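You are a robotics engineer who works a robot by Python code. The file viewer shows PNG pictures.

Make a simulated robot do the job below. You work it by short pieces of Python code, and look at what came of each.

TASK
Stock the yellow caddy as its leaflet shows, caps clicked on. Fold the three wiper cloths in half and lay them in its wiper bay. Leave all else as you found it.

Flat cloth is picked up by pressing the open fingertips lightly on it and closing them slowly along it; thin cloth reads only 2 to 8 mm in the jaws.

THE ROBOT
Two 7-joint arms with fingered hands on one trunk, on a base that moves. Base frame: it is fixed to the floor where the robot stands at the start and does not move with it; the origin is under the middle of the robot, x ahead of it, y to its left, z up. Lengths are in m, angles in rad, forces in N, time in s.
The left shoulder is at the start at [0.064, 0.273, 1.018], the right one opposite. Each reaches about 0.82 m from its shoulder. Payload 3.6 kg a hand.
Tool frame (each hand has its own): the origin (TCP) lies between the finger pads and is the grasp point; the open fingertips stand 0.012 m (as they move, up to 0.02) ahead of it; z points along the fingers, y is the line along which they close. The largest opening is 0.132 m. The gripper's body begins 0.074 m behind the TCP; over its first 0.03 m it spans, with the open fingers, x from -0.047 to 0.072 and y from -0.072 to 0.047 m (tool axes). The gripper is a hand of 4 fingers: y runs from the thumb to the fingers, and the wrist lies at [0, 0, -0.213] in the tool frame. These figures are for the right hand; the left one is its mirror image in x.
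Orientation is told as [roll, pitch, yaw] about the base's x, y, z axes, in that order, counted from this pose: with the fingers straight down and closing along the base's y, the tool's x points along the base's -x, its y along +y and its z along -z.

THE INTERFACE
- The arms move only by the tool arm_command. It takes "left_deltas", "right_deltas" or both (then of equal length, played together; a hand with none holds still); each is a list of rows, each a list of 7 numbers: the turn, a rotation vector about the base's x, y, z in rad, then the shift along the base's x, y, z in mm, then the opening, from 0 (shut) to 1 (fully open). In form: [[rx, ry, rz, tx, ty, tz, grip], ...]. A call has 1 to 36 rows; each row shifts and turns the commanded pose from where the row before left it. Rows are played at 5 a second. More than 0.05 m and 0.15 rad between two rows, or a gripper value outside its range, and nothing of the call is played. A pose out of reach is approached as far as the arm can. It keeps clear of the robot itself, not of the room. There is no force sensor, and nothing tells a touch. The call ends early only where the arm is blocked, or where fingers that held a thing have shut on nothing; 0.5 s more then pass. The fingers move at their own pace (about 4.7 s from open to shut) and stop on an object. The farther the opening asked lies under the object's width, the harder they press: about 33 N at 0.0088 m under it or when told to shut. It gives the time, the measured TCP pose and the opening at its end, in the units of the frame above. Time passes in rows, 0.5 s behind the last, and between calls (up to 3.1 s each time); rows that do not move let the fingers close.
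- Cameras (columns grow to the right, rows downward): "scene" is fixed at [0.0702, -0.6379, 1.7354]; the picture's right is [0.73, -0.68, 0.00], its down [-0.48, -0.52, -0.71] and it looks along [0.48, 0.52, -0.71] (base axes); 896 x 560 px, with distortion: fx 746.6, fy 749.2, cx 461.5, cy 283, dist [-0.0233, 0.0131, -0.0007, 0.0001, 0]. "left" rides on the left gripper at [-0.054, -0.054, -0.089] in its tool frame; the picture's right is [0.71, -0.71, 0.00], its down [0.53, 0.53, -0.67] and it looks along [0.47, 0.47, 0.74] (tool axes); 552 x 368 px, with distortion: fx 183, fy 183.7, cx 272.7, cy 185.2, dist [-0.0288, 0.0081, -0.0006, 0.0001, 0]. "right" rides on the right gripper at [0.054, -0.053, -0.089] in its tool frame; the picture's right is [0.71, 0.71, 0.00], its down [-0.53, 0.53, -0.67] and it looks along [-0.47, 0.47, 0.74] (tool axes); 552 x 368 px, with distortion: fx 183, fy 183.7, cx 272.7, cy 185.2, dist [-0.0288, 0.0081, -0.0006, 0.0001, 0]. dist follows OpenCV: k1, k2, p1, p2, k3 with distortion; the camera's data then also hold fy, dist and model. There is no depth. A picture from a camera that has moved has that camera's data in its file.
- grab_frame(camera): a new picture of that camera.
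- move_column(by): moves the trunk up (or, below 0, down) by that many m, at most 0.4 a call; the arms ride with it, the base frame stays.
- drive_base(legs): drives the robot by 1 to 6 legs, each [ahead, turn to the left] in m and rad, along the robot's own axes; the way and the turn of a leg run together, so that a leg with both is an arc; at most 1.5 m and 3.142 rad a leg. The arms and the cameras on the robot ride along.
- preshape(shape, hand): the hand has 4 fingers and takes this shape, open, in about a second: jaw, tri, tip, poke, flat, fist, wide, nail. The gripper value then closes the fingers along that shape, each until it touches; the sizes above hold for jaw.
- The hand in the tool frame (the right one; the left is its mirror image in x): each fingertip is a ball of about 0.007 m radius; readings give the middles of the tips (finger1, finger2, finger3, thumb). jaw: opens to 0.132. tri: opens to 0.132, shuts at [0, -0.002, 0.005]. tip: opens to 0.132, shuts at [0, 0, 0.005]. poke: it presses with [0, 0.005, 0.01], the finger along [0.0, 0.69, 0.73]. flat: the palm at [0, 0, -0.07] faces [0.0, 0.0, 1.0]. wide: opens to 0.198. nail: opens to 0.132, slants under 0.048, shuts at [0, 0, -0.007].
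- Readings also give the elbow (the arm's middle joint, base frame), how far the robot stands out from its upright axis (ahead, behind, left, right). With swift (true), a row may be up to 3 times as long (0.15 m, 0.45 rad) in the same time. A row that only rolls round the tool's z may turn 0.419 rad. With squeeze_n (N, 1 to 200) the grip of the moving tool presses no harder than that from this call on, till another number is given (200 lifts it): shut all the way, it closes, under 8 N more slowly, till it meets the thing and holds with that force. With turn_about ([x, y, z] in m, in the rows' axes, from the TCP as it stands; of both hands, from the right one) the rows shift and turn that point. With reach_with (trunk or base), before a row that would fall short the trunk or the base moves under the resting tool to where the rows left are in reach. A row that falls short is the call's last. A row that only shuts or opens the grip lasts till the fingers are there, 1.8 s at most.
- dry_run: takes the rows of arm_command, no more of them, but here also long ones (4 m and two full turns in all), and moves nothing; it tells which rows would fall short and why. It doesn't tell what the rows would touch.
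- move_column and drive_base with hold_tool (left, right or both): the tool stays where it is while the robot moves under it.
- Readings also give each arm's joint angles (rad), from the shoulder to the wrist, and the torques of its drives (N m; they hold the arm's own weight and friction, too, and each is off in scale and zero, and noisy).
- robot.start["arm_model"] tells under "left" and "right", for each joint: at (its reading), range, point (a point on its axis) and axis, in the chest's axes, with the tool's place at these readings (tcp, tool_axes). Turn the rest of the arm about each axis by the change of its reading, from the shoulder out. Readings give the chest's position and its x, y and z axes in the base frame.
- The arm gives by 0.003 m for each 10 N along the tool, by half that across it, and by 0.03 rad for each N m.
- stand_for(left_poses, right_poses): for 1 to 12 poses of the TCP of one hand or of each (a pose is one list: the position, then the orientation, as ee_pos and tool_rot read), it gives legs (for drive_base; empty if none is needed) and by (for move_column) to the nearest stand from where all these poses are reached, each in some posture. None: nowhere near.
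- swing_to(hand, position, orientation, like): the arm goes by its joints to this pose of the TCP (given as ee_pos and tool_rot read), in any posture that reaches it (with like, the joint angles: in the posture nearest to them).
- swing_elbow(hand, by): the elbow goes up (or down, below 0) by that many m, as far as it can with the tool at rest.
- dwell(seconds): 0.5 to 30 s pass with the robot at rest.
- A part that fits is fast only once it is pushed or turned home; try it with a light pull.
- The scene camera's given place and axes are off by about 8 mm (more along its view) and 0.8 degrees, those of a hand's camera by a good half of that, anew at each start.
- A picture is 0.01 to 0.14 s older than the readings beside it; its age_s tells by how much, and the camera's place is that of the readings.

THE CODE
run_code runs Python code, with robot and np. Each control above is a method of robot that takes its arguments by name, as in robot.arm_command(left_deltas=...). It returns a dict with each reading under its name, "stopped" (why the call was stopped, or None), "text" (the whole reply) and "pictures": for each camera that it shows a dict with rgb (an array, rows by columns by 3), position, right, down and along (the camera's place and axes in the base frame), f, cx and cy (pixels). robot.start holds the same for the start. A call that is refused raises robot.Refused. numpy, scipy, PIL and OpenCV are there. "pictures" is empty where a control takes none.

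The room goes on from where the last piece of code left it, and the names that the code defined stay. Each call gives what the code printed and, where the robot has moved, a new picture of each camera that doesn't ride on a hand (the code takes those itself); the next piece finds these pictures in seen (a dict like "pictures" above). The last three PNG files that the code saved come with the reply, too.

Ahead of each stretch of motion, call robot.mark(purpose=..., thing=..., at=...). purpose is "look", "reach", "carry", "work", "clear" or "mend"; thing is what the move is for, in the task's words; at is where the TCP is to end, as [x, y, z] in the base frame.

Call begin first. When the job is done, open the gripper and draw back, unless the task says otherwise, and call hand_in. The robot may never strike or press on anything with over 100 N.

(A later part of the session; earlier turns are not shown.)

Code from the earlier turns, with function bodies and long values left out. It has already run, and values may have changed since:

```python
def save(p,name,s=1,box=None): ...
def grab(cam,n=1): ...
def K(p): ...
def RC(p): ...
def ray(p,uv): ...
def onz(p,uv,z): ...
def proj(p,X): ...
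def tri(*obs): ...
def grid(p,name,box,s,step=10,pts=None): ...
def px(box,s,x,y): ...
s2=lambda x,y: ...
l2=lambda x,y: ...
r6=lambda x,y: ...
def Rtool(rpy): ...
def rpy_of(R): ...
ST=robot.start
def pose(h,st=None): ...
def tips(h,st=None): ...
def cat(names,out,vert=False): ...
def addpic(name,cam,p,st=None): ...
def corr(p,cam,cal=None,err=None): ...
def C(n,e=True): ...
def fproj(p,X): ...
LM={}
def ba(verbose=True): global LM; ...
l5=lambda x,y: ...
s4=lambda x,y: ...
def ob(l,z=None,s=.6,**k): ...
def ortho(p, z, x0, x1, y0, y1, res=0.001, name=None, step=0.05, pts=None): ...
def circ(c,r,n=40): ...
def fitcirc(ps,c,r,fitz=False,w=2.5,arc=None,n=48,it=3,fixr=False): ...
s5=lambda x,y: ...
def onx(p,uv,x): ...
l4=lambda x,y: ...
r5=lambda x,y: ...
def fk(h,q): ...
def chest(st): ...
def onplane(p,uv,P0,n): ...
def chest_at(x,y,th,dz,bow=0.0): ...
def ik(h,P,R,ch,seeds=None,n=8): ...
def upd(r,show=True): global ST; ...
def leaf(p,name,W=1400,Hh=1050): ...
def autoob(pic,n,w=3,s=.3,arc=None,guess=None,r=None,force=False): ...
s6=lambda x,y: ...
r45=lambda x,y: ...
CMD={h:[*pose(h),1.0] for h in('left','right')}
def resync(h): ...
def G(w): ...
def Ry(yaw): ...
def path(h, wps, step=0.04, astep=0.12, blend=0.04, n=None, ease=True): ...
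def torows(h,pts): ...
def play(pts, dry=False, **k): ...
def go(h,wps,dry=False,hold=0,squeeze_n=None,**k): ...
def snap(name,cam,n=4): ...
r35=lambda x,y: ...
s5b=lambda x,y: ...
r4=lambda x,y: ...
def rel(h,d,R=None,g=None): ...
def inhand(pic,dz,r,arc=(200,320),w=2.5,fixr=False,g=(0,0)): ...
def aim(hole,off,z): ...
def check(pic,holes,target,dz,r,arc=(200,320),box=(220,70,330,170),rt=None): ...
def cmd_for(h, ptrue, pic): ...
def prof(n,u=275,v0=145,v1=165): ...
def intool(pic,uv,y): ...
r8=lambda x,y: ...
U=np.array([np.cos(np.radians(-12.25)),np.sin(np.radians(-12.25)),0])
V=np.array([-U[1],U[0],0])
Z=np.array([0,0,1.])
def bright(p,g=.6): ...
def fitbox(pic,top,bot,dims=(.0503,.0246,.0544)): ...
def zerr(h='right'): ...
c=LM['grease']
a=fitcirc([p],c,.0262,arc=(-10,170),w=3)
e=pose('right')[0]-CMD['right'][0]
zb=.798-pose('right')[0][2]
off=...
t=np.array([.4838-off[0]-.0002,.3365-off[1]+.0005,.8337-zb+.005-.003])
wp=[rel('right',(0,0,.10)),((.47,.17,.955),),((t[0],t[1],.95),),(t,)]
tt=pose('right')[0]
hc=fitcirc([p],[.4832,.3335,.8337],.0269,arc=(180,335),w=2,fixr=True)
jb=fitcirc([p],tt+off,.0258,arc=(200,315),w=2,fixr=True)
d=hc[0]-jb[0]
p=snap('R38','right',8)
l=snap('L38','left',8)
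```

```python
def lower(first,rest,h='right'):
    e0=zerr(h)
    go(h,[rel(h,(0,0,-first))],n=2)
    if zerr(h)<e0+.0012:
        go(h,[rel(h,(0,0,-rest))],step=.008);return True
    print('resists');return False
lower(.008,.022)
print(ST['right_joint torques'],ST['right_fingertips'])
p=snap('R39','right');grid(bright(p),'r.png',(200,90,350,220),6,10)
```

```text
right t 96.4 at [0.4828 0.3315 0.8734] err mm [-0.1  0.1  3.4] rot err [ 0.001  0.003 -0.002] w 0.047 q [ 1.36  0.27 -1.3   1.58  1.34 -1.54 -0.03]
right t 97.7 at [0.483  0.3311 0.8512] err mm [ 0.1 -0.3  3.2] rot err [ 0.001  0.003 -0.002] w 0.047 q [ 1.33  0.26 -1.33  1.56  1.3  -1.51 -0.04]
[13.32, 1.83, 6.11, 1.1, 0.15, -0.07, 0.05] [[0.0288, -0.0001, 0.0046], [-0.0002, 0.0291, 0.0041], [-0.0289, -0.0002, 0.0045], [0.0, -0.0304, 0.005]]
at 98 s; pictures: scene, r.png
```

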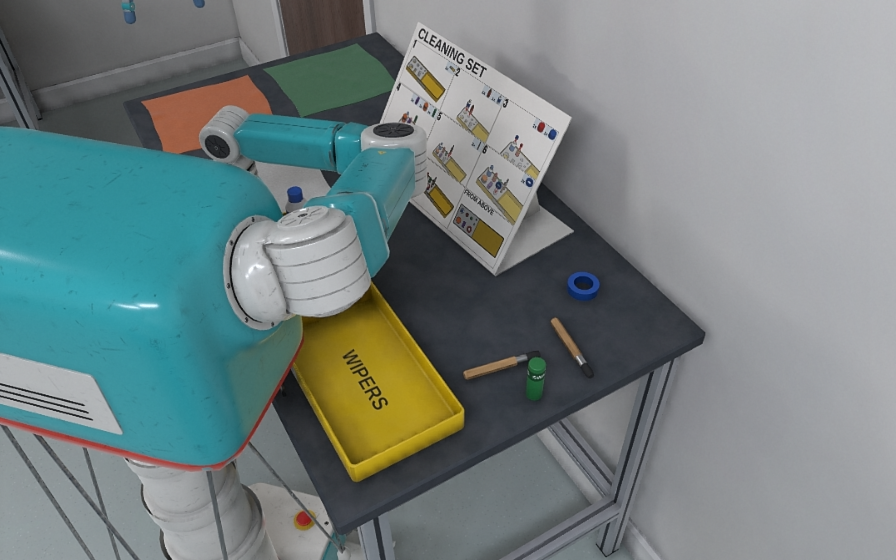

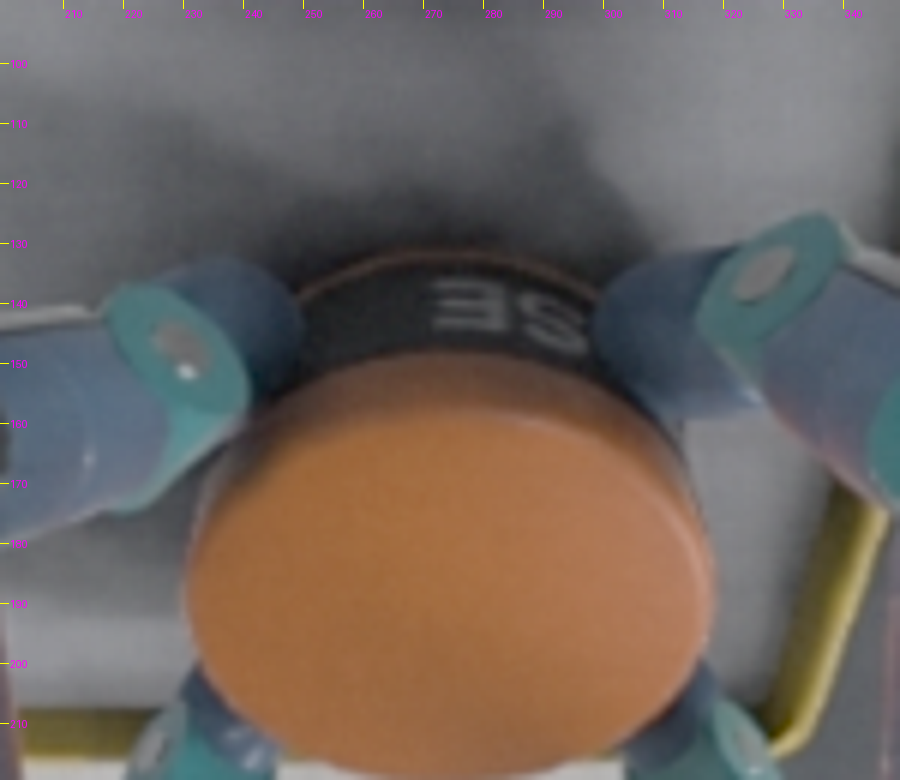

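```python
robot.mark(purpose='clear',thing='grease jar',at=[.483,.331,.92])
go('right',[(None,None,G(.064))],n=1)
wp=[rel('right',(0,0,.075)),((.48,.20,.935),None,G(.055)),((.60,.04,.93),None,G(.04)),((.621,-.215,.925),),((.621,-.215,.90),)]
go('right',wp[:1],step=.03)
p=snap('R40','right')
robot.mark(purpose='reach',thing='green swab tube',at=[.621,-.215,.857])
go('right',wp[1:],blend=.04)
p=snap('R41','right');print(LM['green'])
for z in(.868,.871,.874): print(fitcirc([p],[.621,-.213,z],.0127,arc=(-10,170),w=4))
print(fitcirc([p],[.621,-.213,.798],.012,arc=(205,315),w=3),fitcirc([p],[.621,-.213,.798],.012,arc=(205,315),w=3,fixr=True))
save(bright(C('R40'),.8),'l.png',3,(100,0,450,280));save(bright(p,.8),'r.png',2.5)
```

```text
right t 98.8 at [0.4827 0.3311 0.8518] err mm [-0.2 -0.3  3.8] rot err [ 0.003  0.002 -0.002] w 0.0634 q [ 1.33  0.26 -1.32  1.56  1.3  -1.51 -0.04]
right t 100.2 at [0.4829 0.3311 0.9267] err mm [-0.  -0.3  3.7] rot err [ 0.003  0.004 -0.002] w 0.0637 q [ 1.43  0.3  -1.21  1.62  1.42 -1.63 -0.01]
right t 104.2 at [ 0.6211 -0.2159  0.9038] err mm [ 0.1 -0.9  3.8] rot err [ 0.001 -0.002 -0.004] w 0.0387 q [ 0.7   2.19 -1.31  2.34  1.65 -0.82 -1.23]
[ 0.6198 -0.2143  0.8721]
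(array([ 0.6224, -0.2117,  0.868 ]), np.float64(0.0131), 0.44, 48)
(array([ 0.622 , -0.2137,  0.871 ]), np.float64(0.0128), 0.46, 48)
(array([ 0.6216, -0.2155,  0.874 ]), np.float64(0.0125), 0.45, 48)
(array([ 0.6226, -0.2149,  0.798 ]), np.float64(0.0127), 0.12, 48) (array([ 0.6226, -0.2157,  0.798 ]), 0.012, 0.15, 48)
at 104 s; pictures: scene, l.png, r.png
```

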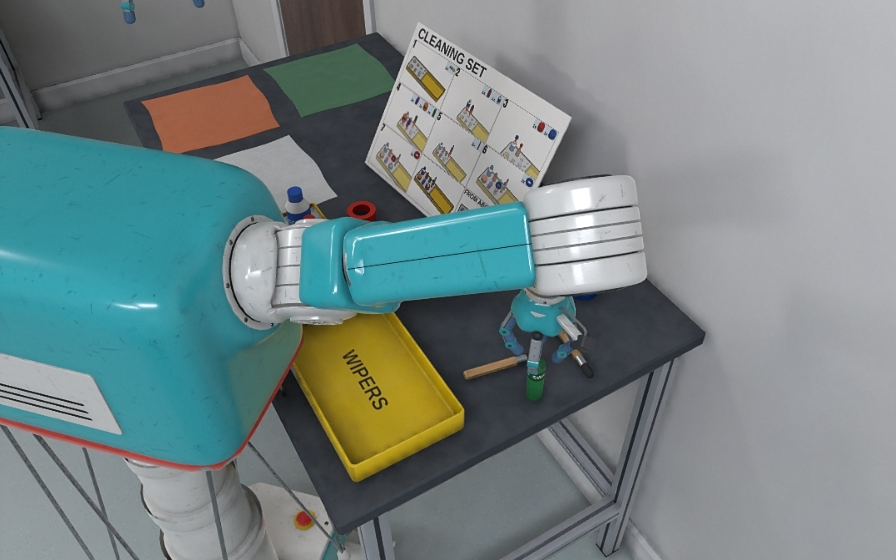

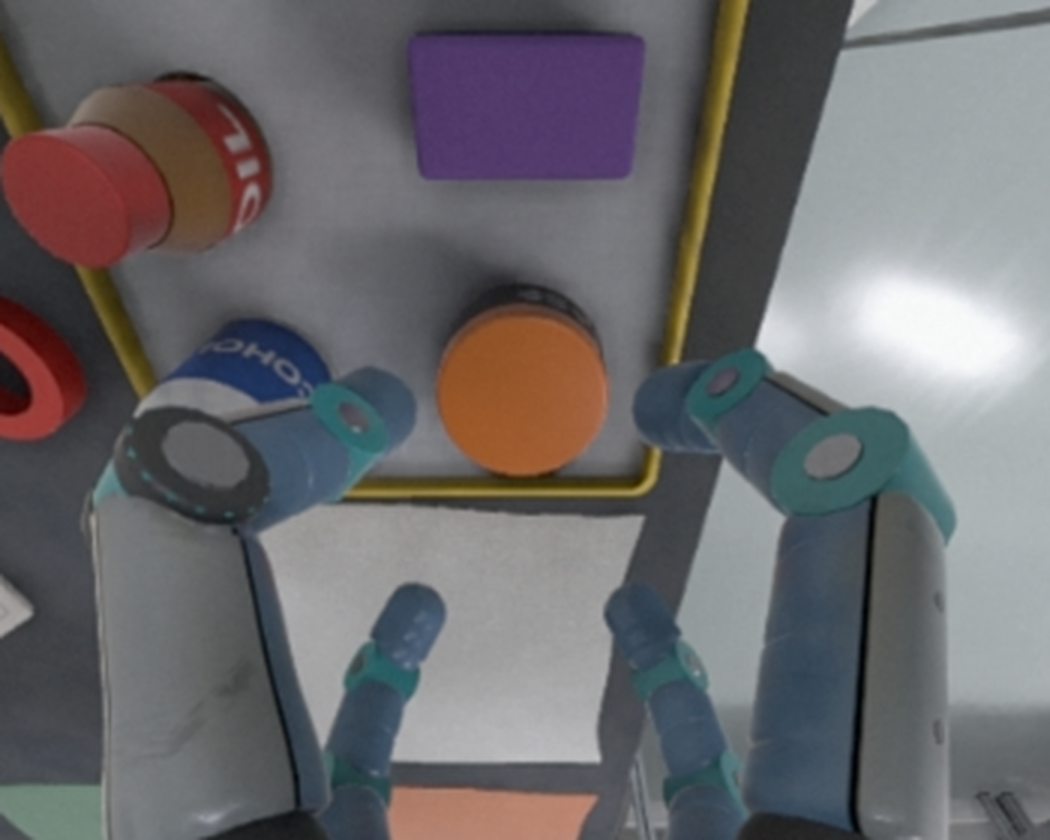

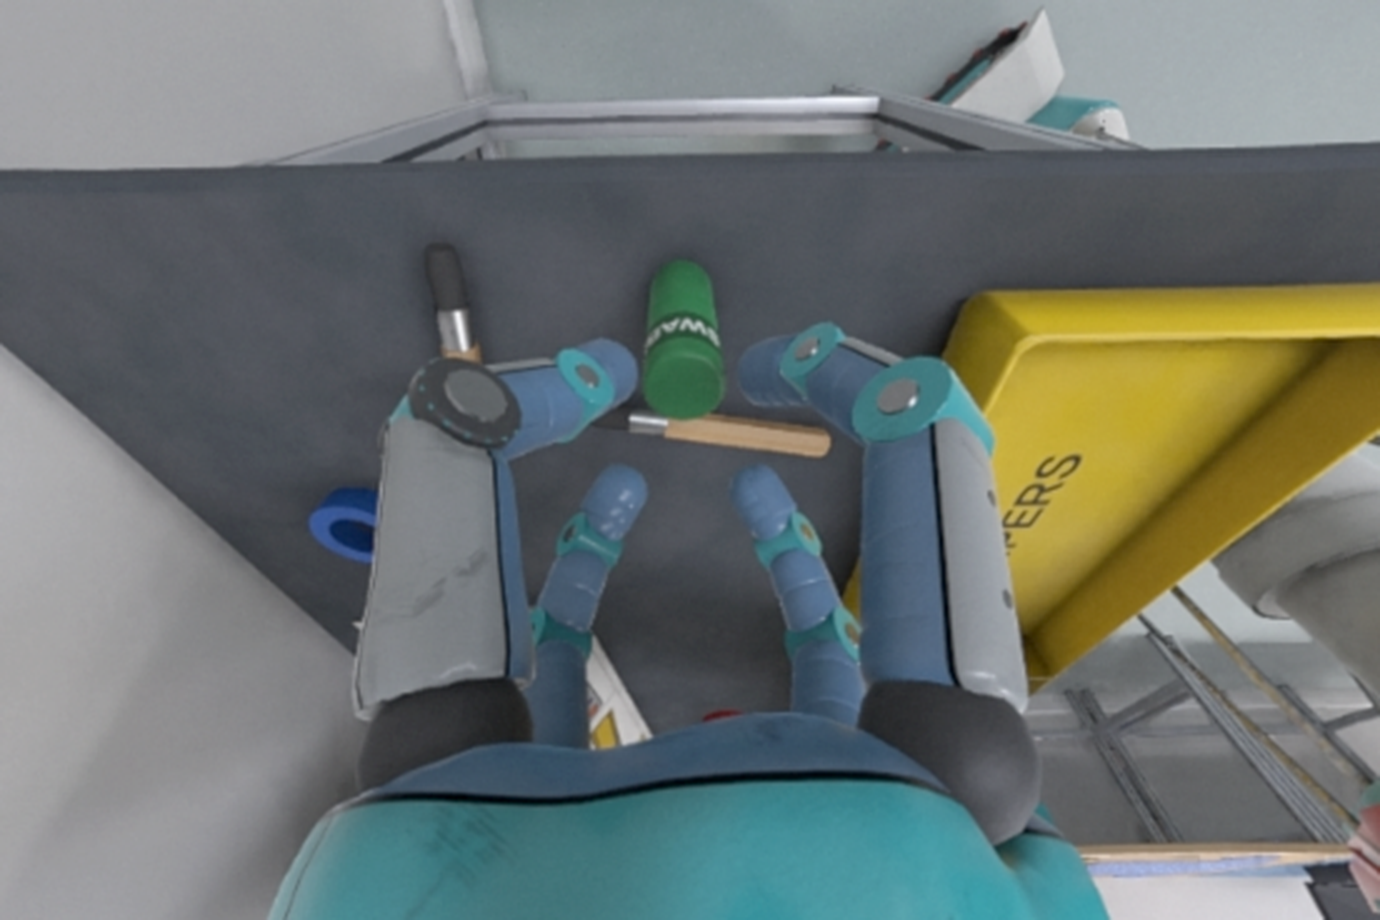

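```python
e=pose('right')[0]-CMD['right'][0]
go('right',[(np.array([.6222,-.217,.857])-e,)],step=.02)
go('right',[(None,None,0)],n=1,squeeze_n=12)
print(ST['right_fingertips'],pose('right')[0]);zb=.798-pose('right')[0][2]
p=snap('R42','right')
off=inhand('R42',zb,.0124,g=(0,.002),fixr=True,arc=(225,290));inhand('R42',zb+.075,.0126,arc=(-10,170),g=(0,.003),w=3)
if abs(off[0])>.003 or abs(off[1]-.002)>.003: off=np.array([0,.002,zb])
t=np.array([.5415-off[0],.2025-off[1]+.0005,.8337-zb+.005-.003])
robot.mark(purpose='carry',thing='green swab tube',at=[t[0],t[1],.865])
wp=[rel('right',(0,0,.07)),((.62,-.03,.93),),((t[0],t[1],.93),),(t,)]
go('right',wp,blend=.03)
p=snap('R43','right',8)
grid(bright(p),'r.png',(230,90,320,170),11,10,fproj(p,circ([.5415,.2025,.8337],.0135,24)));save(p,'l.png',2)
```

```text
right t 105.5 at [ 0.6219 -0.2167  0.8569] err mm [-0.2 -0.6  3.7] rot err [ 0.001 -0.002 -0.004] w 0.0387 q [ 0.62  2.06 -1.36  2.29  1.49 -0.74 -1.12]
right t 106.9 at [ 0.6222 -0.2167  0.8572] err mm [ 0.1 -0.6  4. ] rot err [ 0.001 -0.002 -0.004] w 0.0189 q [ 0.62  2.06 -1.36  2.29  1.49 -0.74 -1.12]
[[0.0182, 0.0, 0.0049], [0.0002, 0.0167, 0.005], [-0.0156, 0.0002, 0.0048], [0.0003, -0.015, 0.0051]] [ 0.6222 -0.2167  0.8572]
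inhand -0.05919999999999992 [ -0.7   4.2 -59.2] 0.0124 0.15 48
inhand 0.015800000000000078 [-1.9  2.5 15.8] 0.0141 0.35 48
right t 110.3 at [0.5422 0.1985 0.8983] err mm [ 0.  -0.3  3.4] rot err [0.004 0.    0.   ] w 0.0189 q [ 1.23  0.72 -1.2   2.05  1.37 -1.6  -0.04]
at 110 s; pictures: scene, r.png, l.png
```

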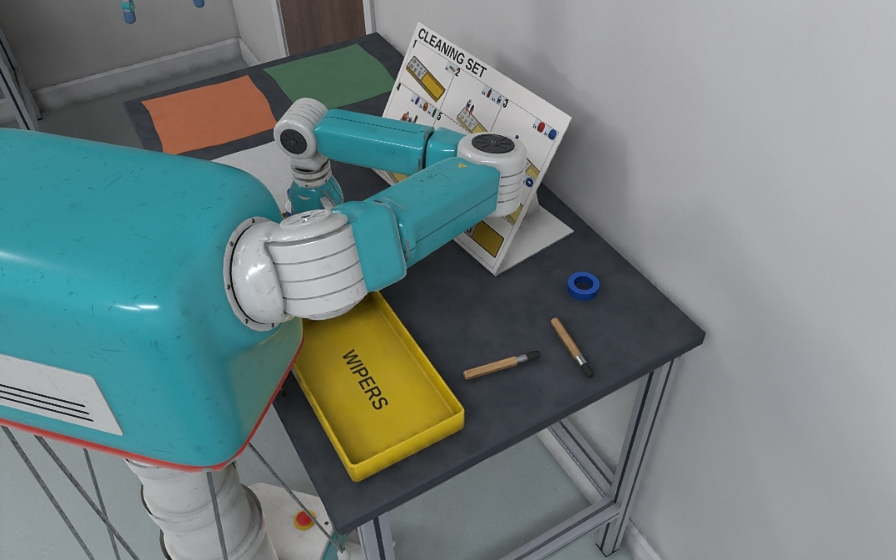

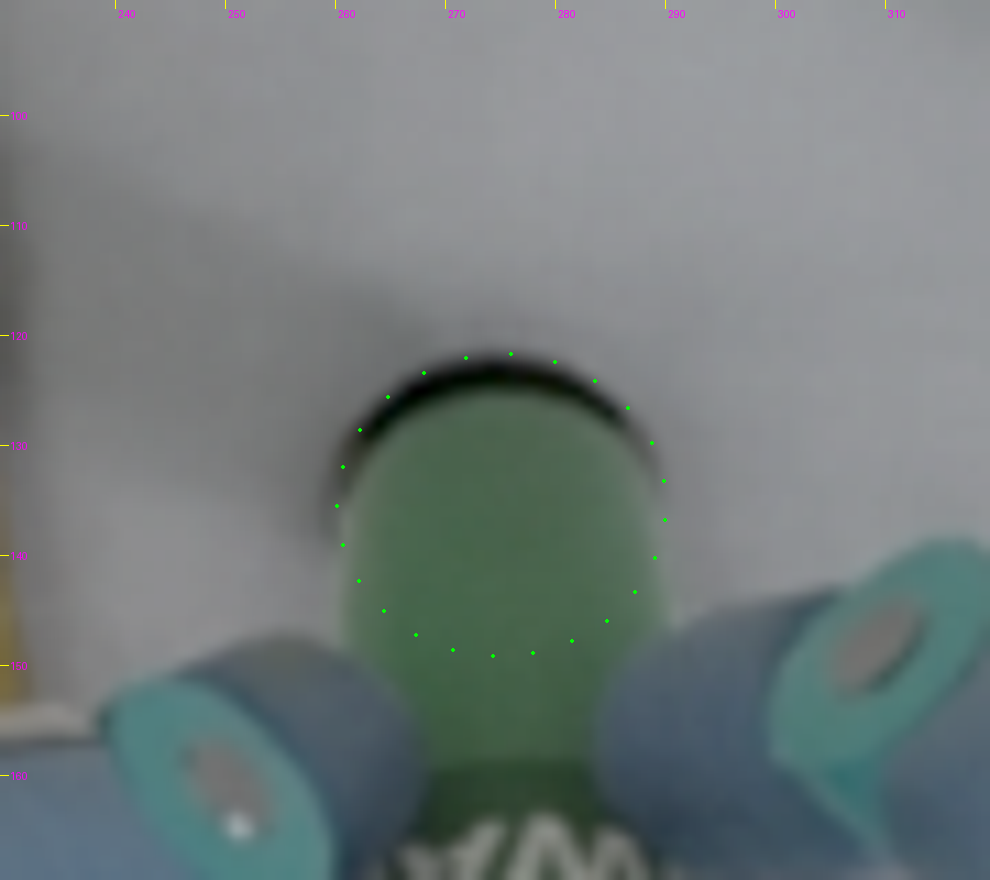

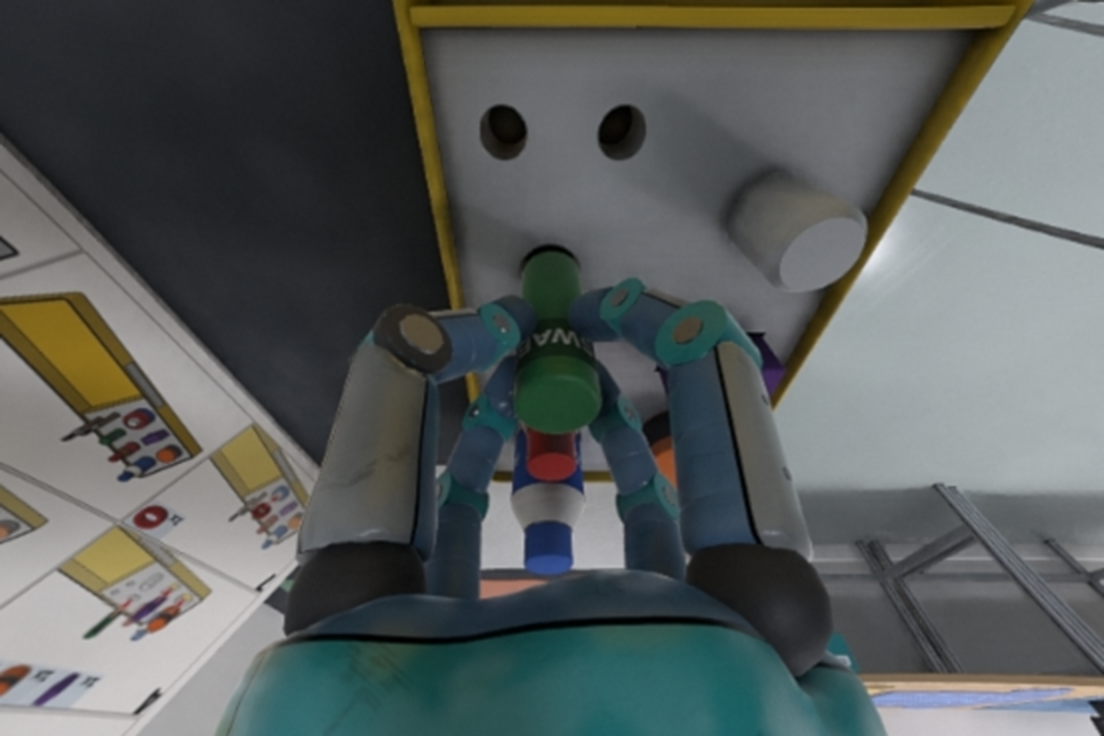

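```python
for n in('h_b1','h_b2'): print(fitcirc([C('R43',False)],LM[n],.0085,w=3),LM[n])
go('right',[rel('right',.0006*V+.0004*U+[0,0,-.002])],n=1)
lower(.008,.022)
print(ST['right_joint torques'],ST['right_fingertips'])
p=snap('R44','right');grid(bright(p),'r.png',(200,90,350,230),6,10)
s=snap('S44','scene');ortho(s,.805,.53,.80,-.30,-.08,.00025,'s.png',.02)
```

```text
(array([0.547 , 0.1458, 0.8337]), np.float64(0.0084), 0.1, 48) [0.5461 0.1462 0.8337]
(array([0.5057, 0.1549, 0.8337]), np.float64(0.0085), 0.09, 48) [0.5049 0.1552 0.8337]
right t 111.0 at [0.5431 0.1987 0.8968] err mm [ 0.4 -0.6  3.9] rot err [0.004 0.    0.   ] w 0.0189 q [ 1.23  0.72 -1.2   2.05  1.36 -1.6  -0.05]
right t 111.9 at [0.5426 0.199  0.8884] err mm [-0.1 -0.3  3.5] rot err [ 0.006 -0.001  0.   ] w 0.0189 q [ 1.21  0.72 -1.22  2.04  1.34 -1.59 -0.05]
right t 113.3 at [0.5433 0.1991 0.8665] err mm [ 0.6 -0.2  3.6] rot err [ 0.006 -0.001  0.   ] w 0.0186 q [ 1.18  0.7  -1.25  2.02  1.29 -1.56 -0.07]
[11.96, 3.08, 5.39, 1.0, 0.06, 0.01, -0.03] [[0.0182, 0.0, 0.0049], [0.0001, 0.017, 0.0059], [-0.0156, 0.0002, 0.0048], [0.0003, -0.015, 0.0051]]
at 113 s; pictures: scene, r.png, s.png
```

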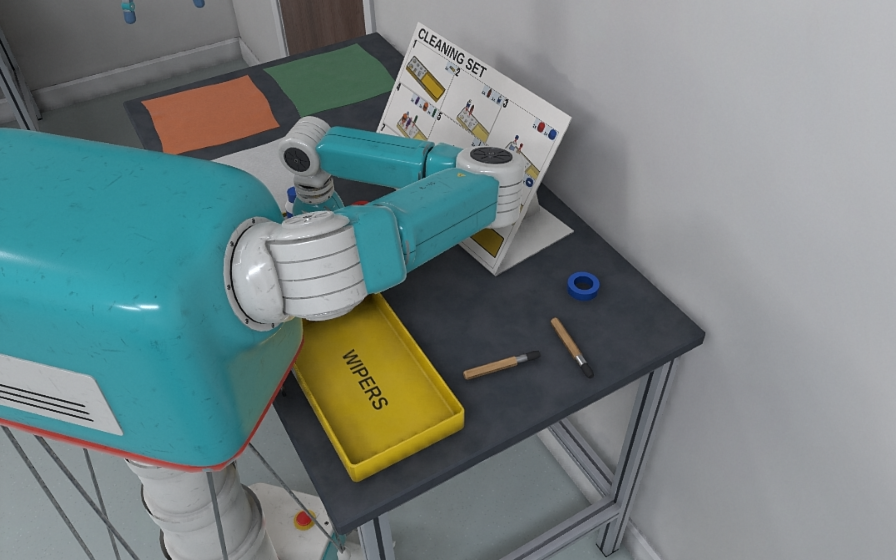

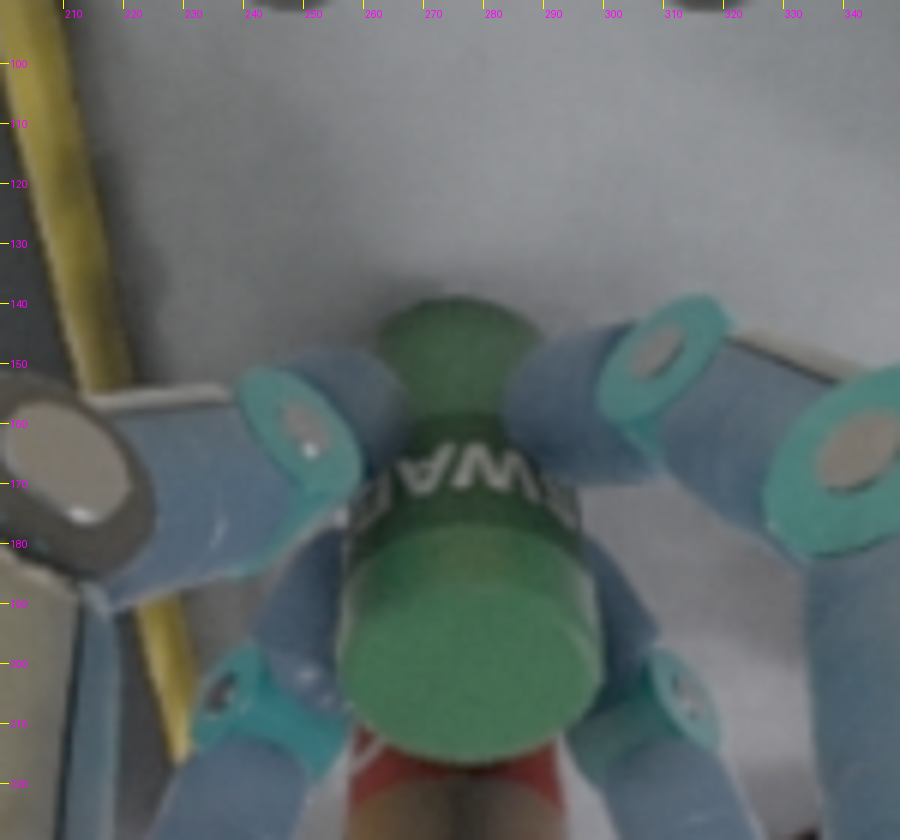

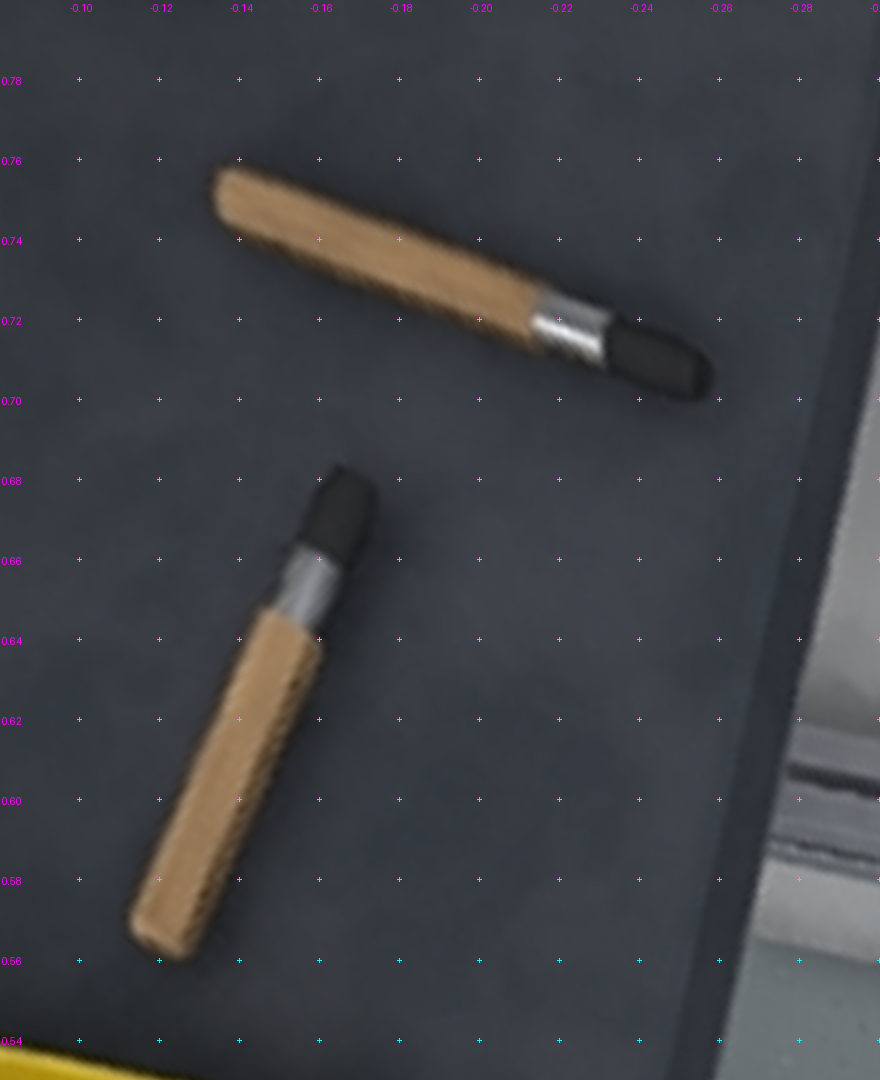

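```python
def Rh(phi,pitch=0):
    z=np.array([np.cos(phi)*np.cos(pitch),np.sin(phi)*np.cos(pitch),-np.sin(pitch)]);c=Z-z*(Z@z);c/=np.linalg.norm(c)
    s=np.cross(z,c)  # (x+y)/sqrt2 = z x (x-y)/sqrt2
    return np.array([(c+s)/2**.5,(s-c)/2**.5,z]).T
ch=chest(ST);q0=np.array(ST['right_joint angles']);print(np.linalg.det(Rh(1.7)))
for n,P,R in [('b1pick',(.646,-.154,.81),Ry(np.radians(112))),('b2pick',(.721,-.2165,.81),Ry(np.radians(24.7)))]:
    r=ik('right',P,R,ch,seeds=[np.array([.7,1.6,-1.2,2.1,1.4,-1.1,-1.5])])[0];print(n,r[0],r[1].round(2),r[2].round(2))
for hole in((.5057,.155),(.547,.146)):
  for phi in(78,100,120):
    print(hole,phi)
    seeds=[np.array([a,1.2,-1.2,2.1,b,c,d]) for a in(.5,) for b,c in((1.4,-.8),(0,-.8),(-1.5,.8),(2.5,-.8)) for d in(-2,2)]
    seen_=[]
    for r in ik('right',(*hole,.897),Rh(np.radians(phi)),ch,seeds=seeds):
        if r[0]<.01 and not any(np.abs(r[1]-s).max()<.5 for s in seen_): seen_.append(r[1]);print('   ',r[1].round(2),r[2].round(2))
```

```text
0.9999999999999998
b1pick 0.0 [ 0.62  1.77 -1.27  2.19  1.33 -0.89 -2.28] [ 0.55 -0.35  1.21]
b2pick 0.0 [ 0.6   1.77 -1.24  1.85  1.62 -0.86 -1.2 ] [ 0.55 -0.35  1.21]
(0.5057, 0.155) 78
    [ 0.28  1.12 -1.32  2.33 -1.51 -0.64 -1.84] [ 0.54 -0.31  1.01]
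    [-0.2   0.87 -0.74  2.31  1.46  0.15  1.33] [ 0.43 -0.34  0.95]
    [-0.29  0.76 -0.61  2.3   2.84 -0.02 -0.1 ] [ 0.39 -0.33  0.93]
    [-0.28  0.78 -0.63  2.3   0.82  0.03  1.93] [ 0.39 -0.33  0.93]
(0.5057, 0.155) 100
    [ 0.01  1.02 -0.75  2.16 -0.3   0.35 -2.98] [ 0.49 -0.33  0.98]
    [-0.16  0.81 -0.49  2.15  2.23 -0.51  0.7 ] [ 0.43 -0.32  0.93]
    [ 0.26  1.17 -1.08  2.17  0.49  0.38  2.57] [ 0.55 -0.32  1.02]
    [-0.15  0.83 -0.5   2.15 -0.88  0.49 -2.47] [ 0.44 -0.32  0.94]
    [ 0.01  1.02 -0.74  2.16  2.84 -0.35  0.16] [ 0.49 -0.33  0.98]
(0.5057, 0.155) 120
    [ 0.4   1.12 -1.05  1.97 -0.16  0.69 -2.98] [ 0.57 -0.29  1.02]
    [ 0.03  0.77 -0.45  1.95  2.26 -0.95  0.76] [ 0.48 -0.28  0.92]
    [ 0.69  1.19 -1.44  1.97  0.24  0.7   2.94] [ 0.61 -0.26  1.07]
    [ 0.32  1.08 -0.93  1.96  2.84 -0.71  0.28] [ 0.56 -0.29  1.01]
(0.547, 0.146) 78
    [ 0.33  1.2  -1.29  2.26 -1.6  -0.62 -1.62] [ 0.56 -0.31  1.03]
    [-0.07  1.02 -0.79  2.25  1.3   0.25  1.65] [ 0.47 -0.34  0.98]
    [-0.32  0.67 -0.4   2.23 -1.25  0.22 -2.23] [ 0.37 -0.32  0.92]
    [-0.24  0.82 -0.54  2.24  2.84 -0.08  0.02] [ 0.41 -0.33  0.94]
(0.547, 0.146) 100
    [ 0.06  1.06 -0.72  2.06 -0.21  0.45 -2.98] [ 0.51 -0.33  0.99]
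    [-0.12  0.81 -0.4   2.05  2.29 -0.62  0.71] [ 0.44 -0.31  0.93]
    [ 0.35  1.23 -1.12  2.07  0.48  0.49  2.68] [ 0.56 -0.31  1.04]
    [-0.09  0.86 -0.45  2.05 -0.76  0.58 -2.51] [ 0.46 -0.32  0.94]
    [ 0.04  1.04 -0.67  2.06  2.84 -0.46  0.24] [ 0.5  -0.33  0.98]
(0.547, 0.146) 120
    [ 0.46  1.15 -1.06  1.85 -0.11  0.81 -2.98] [ 0.58 -0.28  1.03]
    [ 0.08  0.77 -0.39  1.83  2.31 -1.06  0.75] [ 0.49 -0.27  0.93]
    [ 0.76  1.21 -1.48  1.85  0.26  0.83  2.98] [ 0.62 -0.26  1.08]
    [ 0.33  1.08 -0.87  1.84  2.84 -0.84  0.33] [ 0.56 -0.29  1.01]
at 113 s; pictures: none, as the robot has not moved
```

```python
robot.mark(purpose='clear',thing='green swab tube',at=[.543,.199,.915])
go('right',[(None,None,G(.038))],n=1)
go('right',[rel('right',(0,0,.052))],step=.03)
p=snap('R45','right')
robot.mark(purpose='reach',thing='first brush',at=[.646,-.1544,.81])
wp=[((.61,.05,.915),Ry(np.radians(60))),((.646,-.1544,.885),Ry(np.radians(112))),((.646,-.1544,.842),)]
go('right',wp,blend=.035)
p=snap('R46','right',6)
save(bright(C('R45'),.8),'l.png',3,(100,0,450,280));grid(bright(p,.8),'r.png',(200,70,350,250),6,10)
ortho(p,.805,.55,.71,-.20,-.09,.0002,'s.png',.01,pts=tips('right'))
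```

```text
right t 114.5 at [0.5433 0.1993 0.8665] err mm [0.6 0.  3.6] rot err [ 0.004 -0.002  0.   ] w 0.0368 q [ 1.18  0.7  -1.25  2.02  1.29 -1.56 -0.07]
right t 116.0 at [0.5425 0.199  0.9176] err mm [-0.2 -0.3  2.7] rot err [ 0.006 -0.001  0.   ] w 0.0368 q [ 1.26  0.73 -1.17  2.06  1.41 -1.63 -0.04]
right t 119.2 at [ 0.6465 -0.155   0.8442] err mm [ 0.5 -0.6  2.2] rot err [ 0.     0.004 -0.002] w 0.0368 q [ 0.65  1.85 -1.23  2.24  1.42 -0.92 -2.33]
at 119 s; pictures: scene, l.png, r.png, s.png
```

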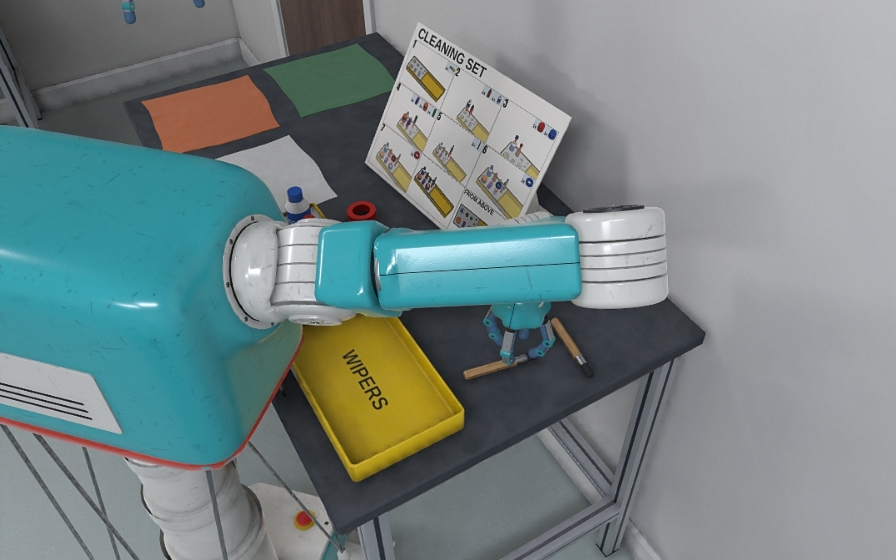

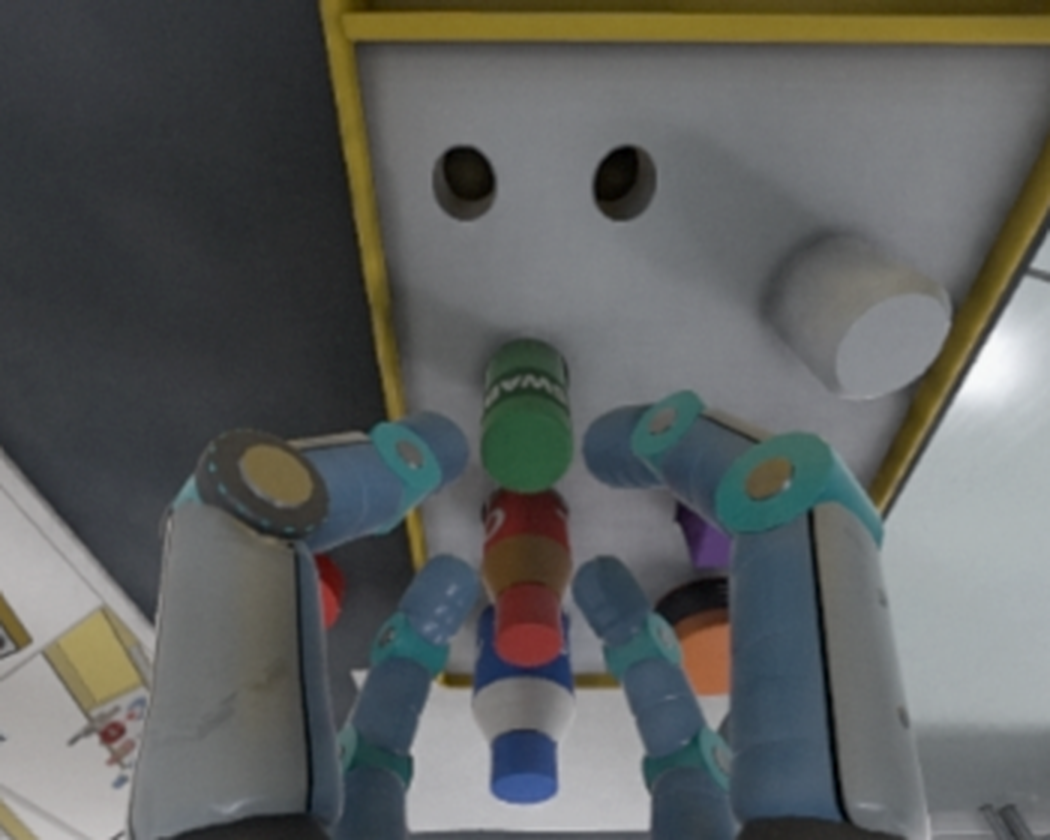

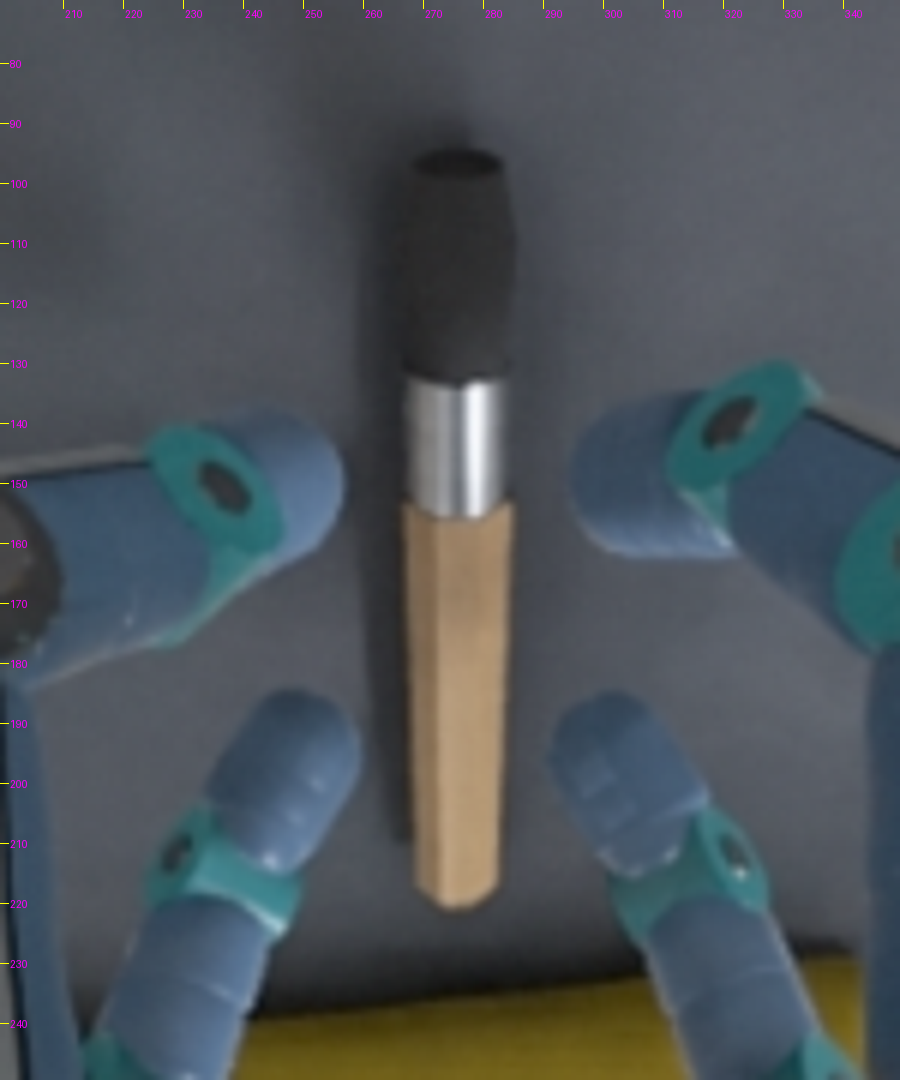

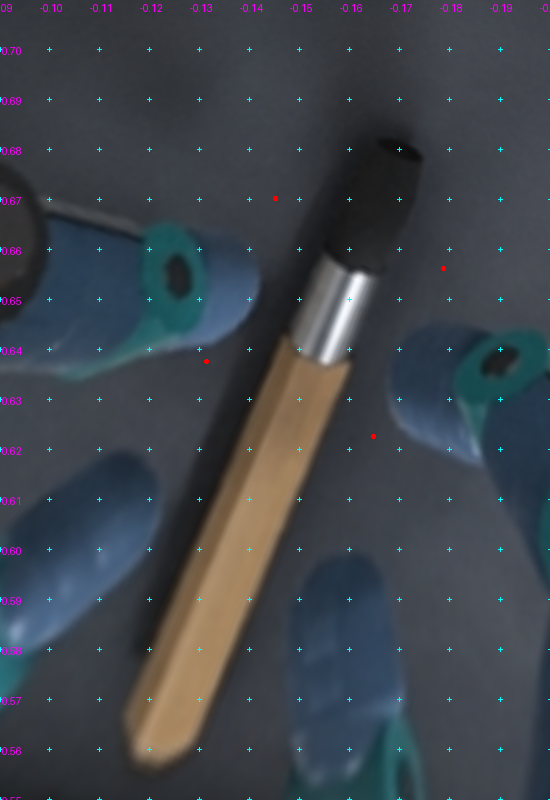

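```python
go('right',[rel('right',(-.0003,-.0005,-.0345))],step=.012)
print(ST['right_joint torques'],ST['right_fingertips'])
go('right',[(None,None,0)],n=1,squeeze_n=15)
print(ST['right_joint torques'],ST['right_fingertips'])
p=snap('R47','right',6);grid(bright(p,.8),'r.png',(200,100,350,270),6,10)
```

```text
right t 120.3 at [ 0.646  -0.1555  0.8144] err mm [ 0.3 -0.6  6.9] rot err [-0.001 -0.003 -0.002] w 0.0374 q [ 0.6   1.78 -1.25  2.19  1.33 -0.89 -2.28]
[2.84, 7.66, 2.68, 0.35, 0.0, 0.26, 0.02] [[0.0259, -0.0006, 0.005], [0.0002, 0.0257, 0.0053], [-0.0253, -0.0008, 0.0069], [0.0001, -0.0256, 0.0055]]
right t 122.1 at [ 0.6475 -0.1573  0.8137] err mm [ 1.8 -2.4  6.2] rot err [-0.006 -0.003 -0.002] w 0.0157 q [ 0.6   1.78 -1.25  2.19  1.33 -0.89 -2.28]
[3.03, 5.86, 2.94, 1.36, 0.75, 0.86, -0.03] [[0.0207, -0.0001, 0.0044], [-0.0001, 0.0155, 0.0052], [-0.0138, -0.0005, 0.0047], [-0.0004, -0.01, 0.0049]]
at 122 s; pictures: scene, r.png
```

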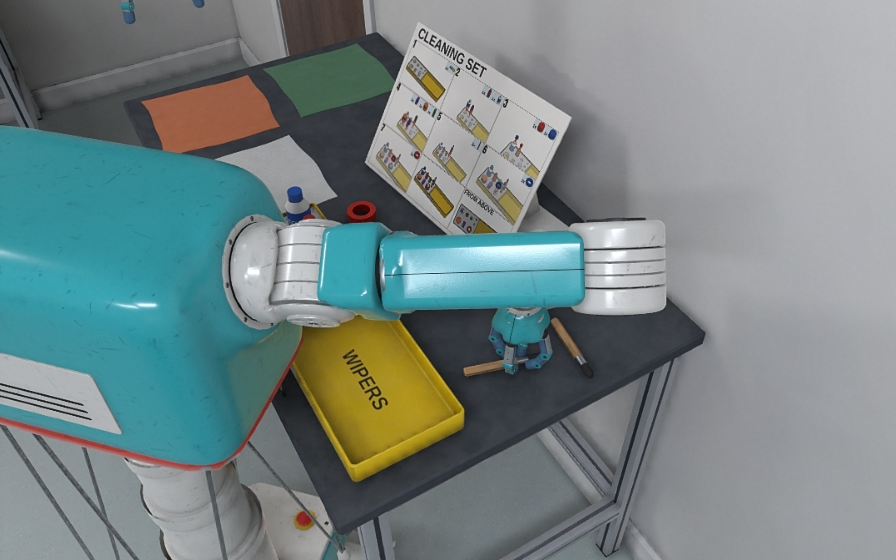

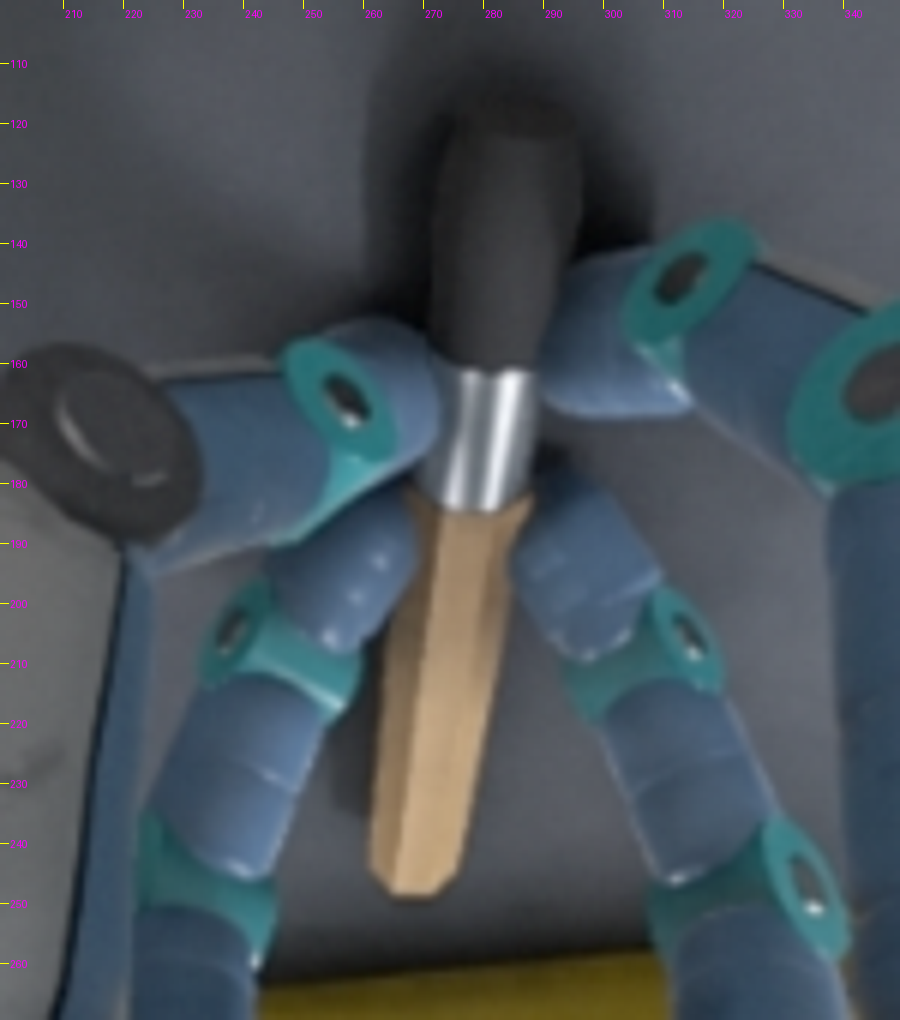

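```python
robot.mark(purpose='carry',thing='first brush',at=[.5057,.155,.897])
go('right',[rel('right',(0,0,.036))],step=.008)
print(ST['right_joint torques'],ST['right_fingertips'])
p=snap('R48','right',6);grid(bright(p,.8),'r.png',(200,100,350,270),6,10)
s=snap('S48','scene',6);grid(s,'s.png',(450,290,580,400),8,10)
```

```text
right t 123.6 at [ 0.6451 -0.1551  0.8464] err mm [-0.6 -0.2  2.9] rot err [ 0.001  0.003 -0.002] w 0.0157 q [ 0.64  1.86 -1.21  2.24  1.43 -0.92 -2.33]
[4.93, 9.65, 4.6, 0.1, 0.11, -0.04, 0.04] [[0.0193, 0.0003, 0.0045], [-0.0001, 0.0155, 0.0052], [-0.0138, -0.0005, 0.0047], [-0.0004, -0.01, 0.0049]]
at 124 s; pictures: scene, r.png, s.png
```

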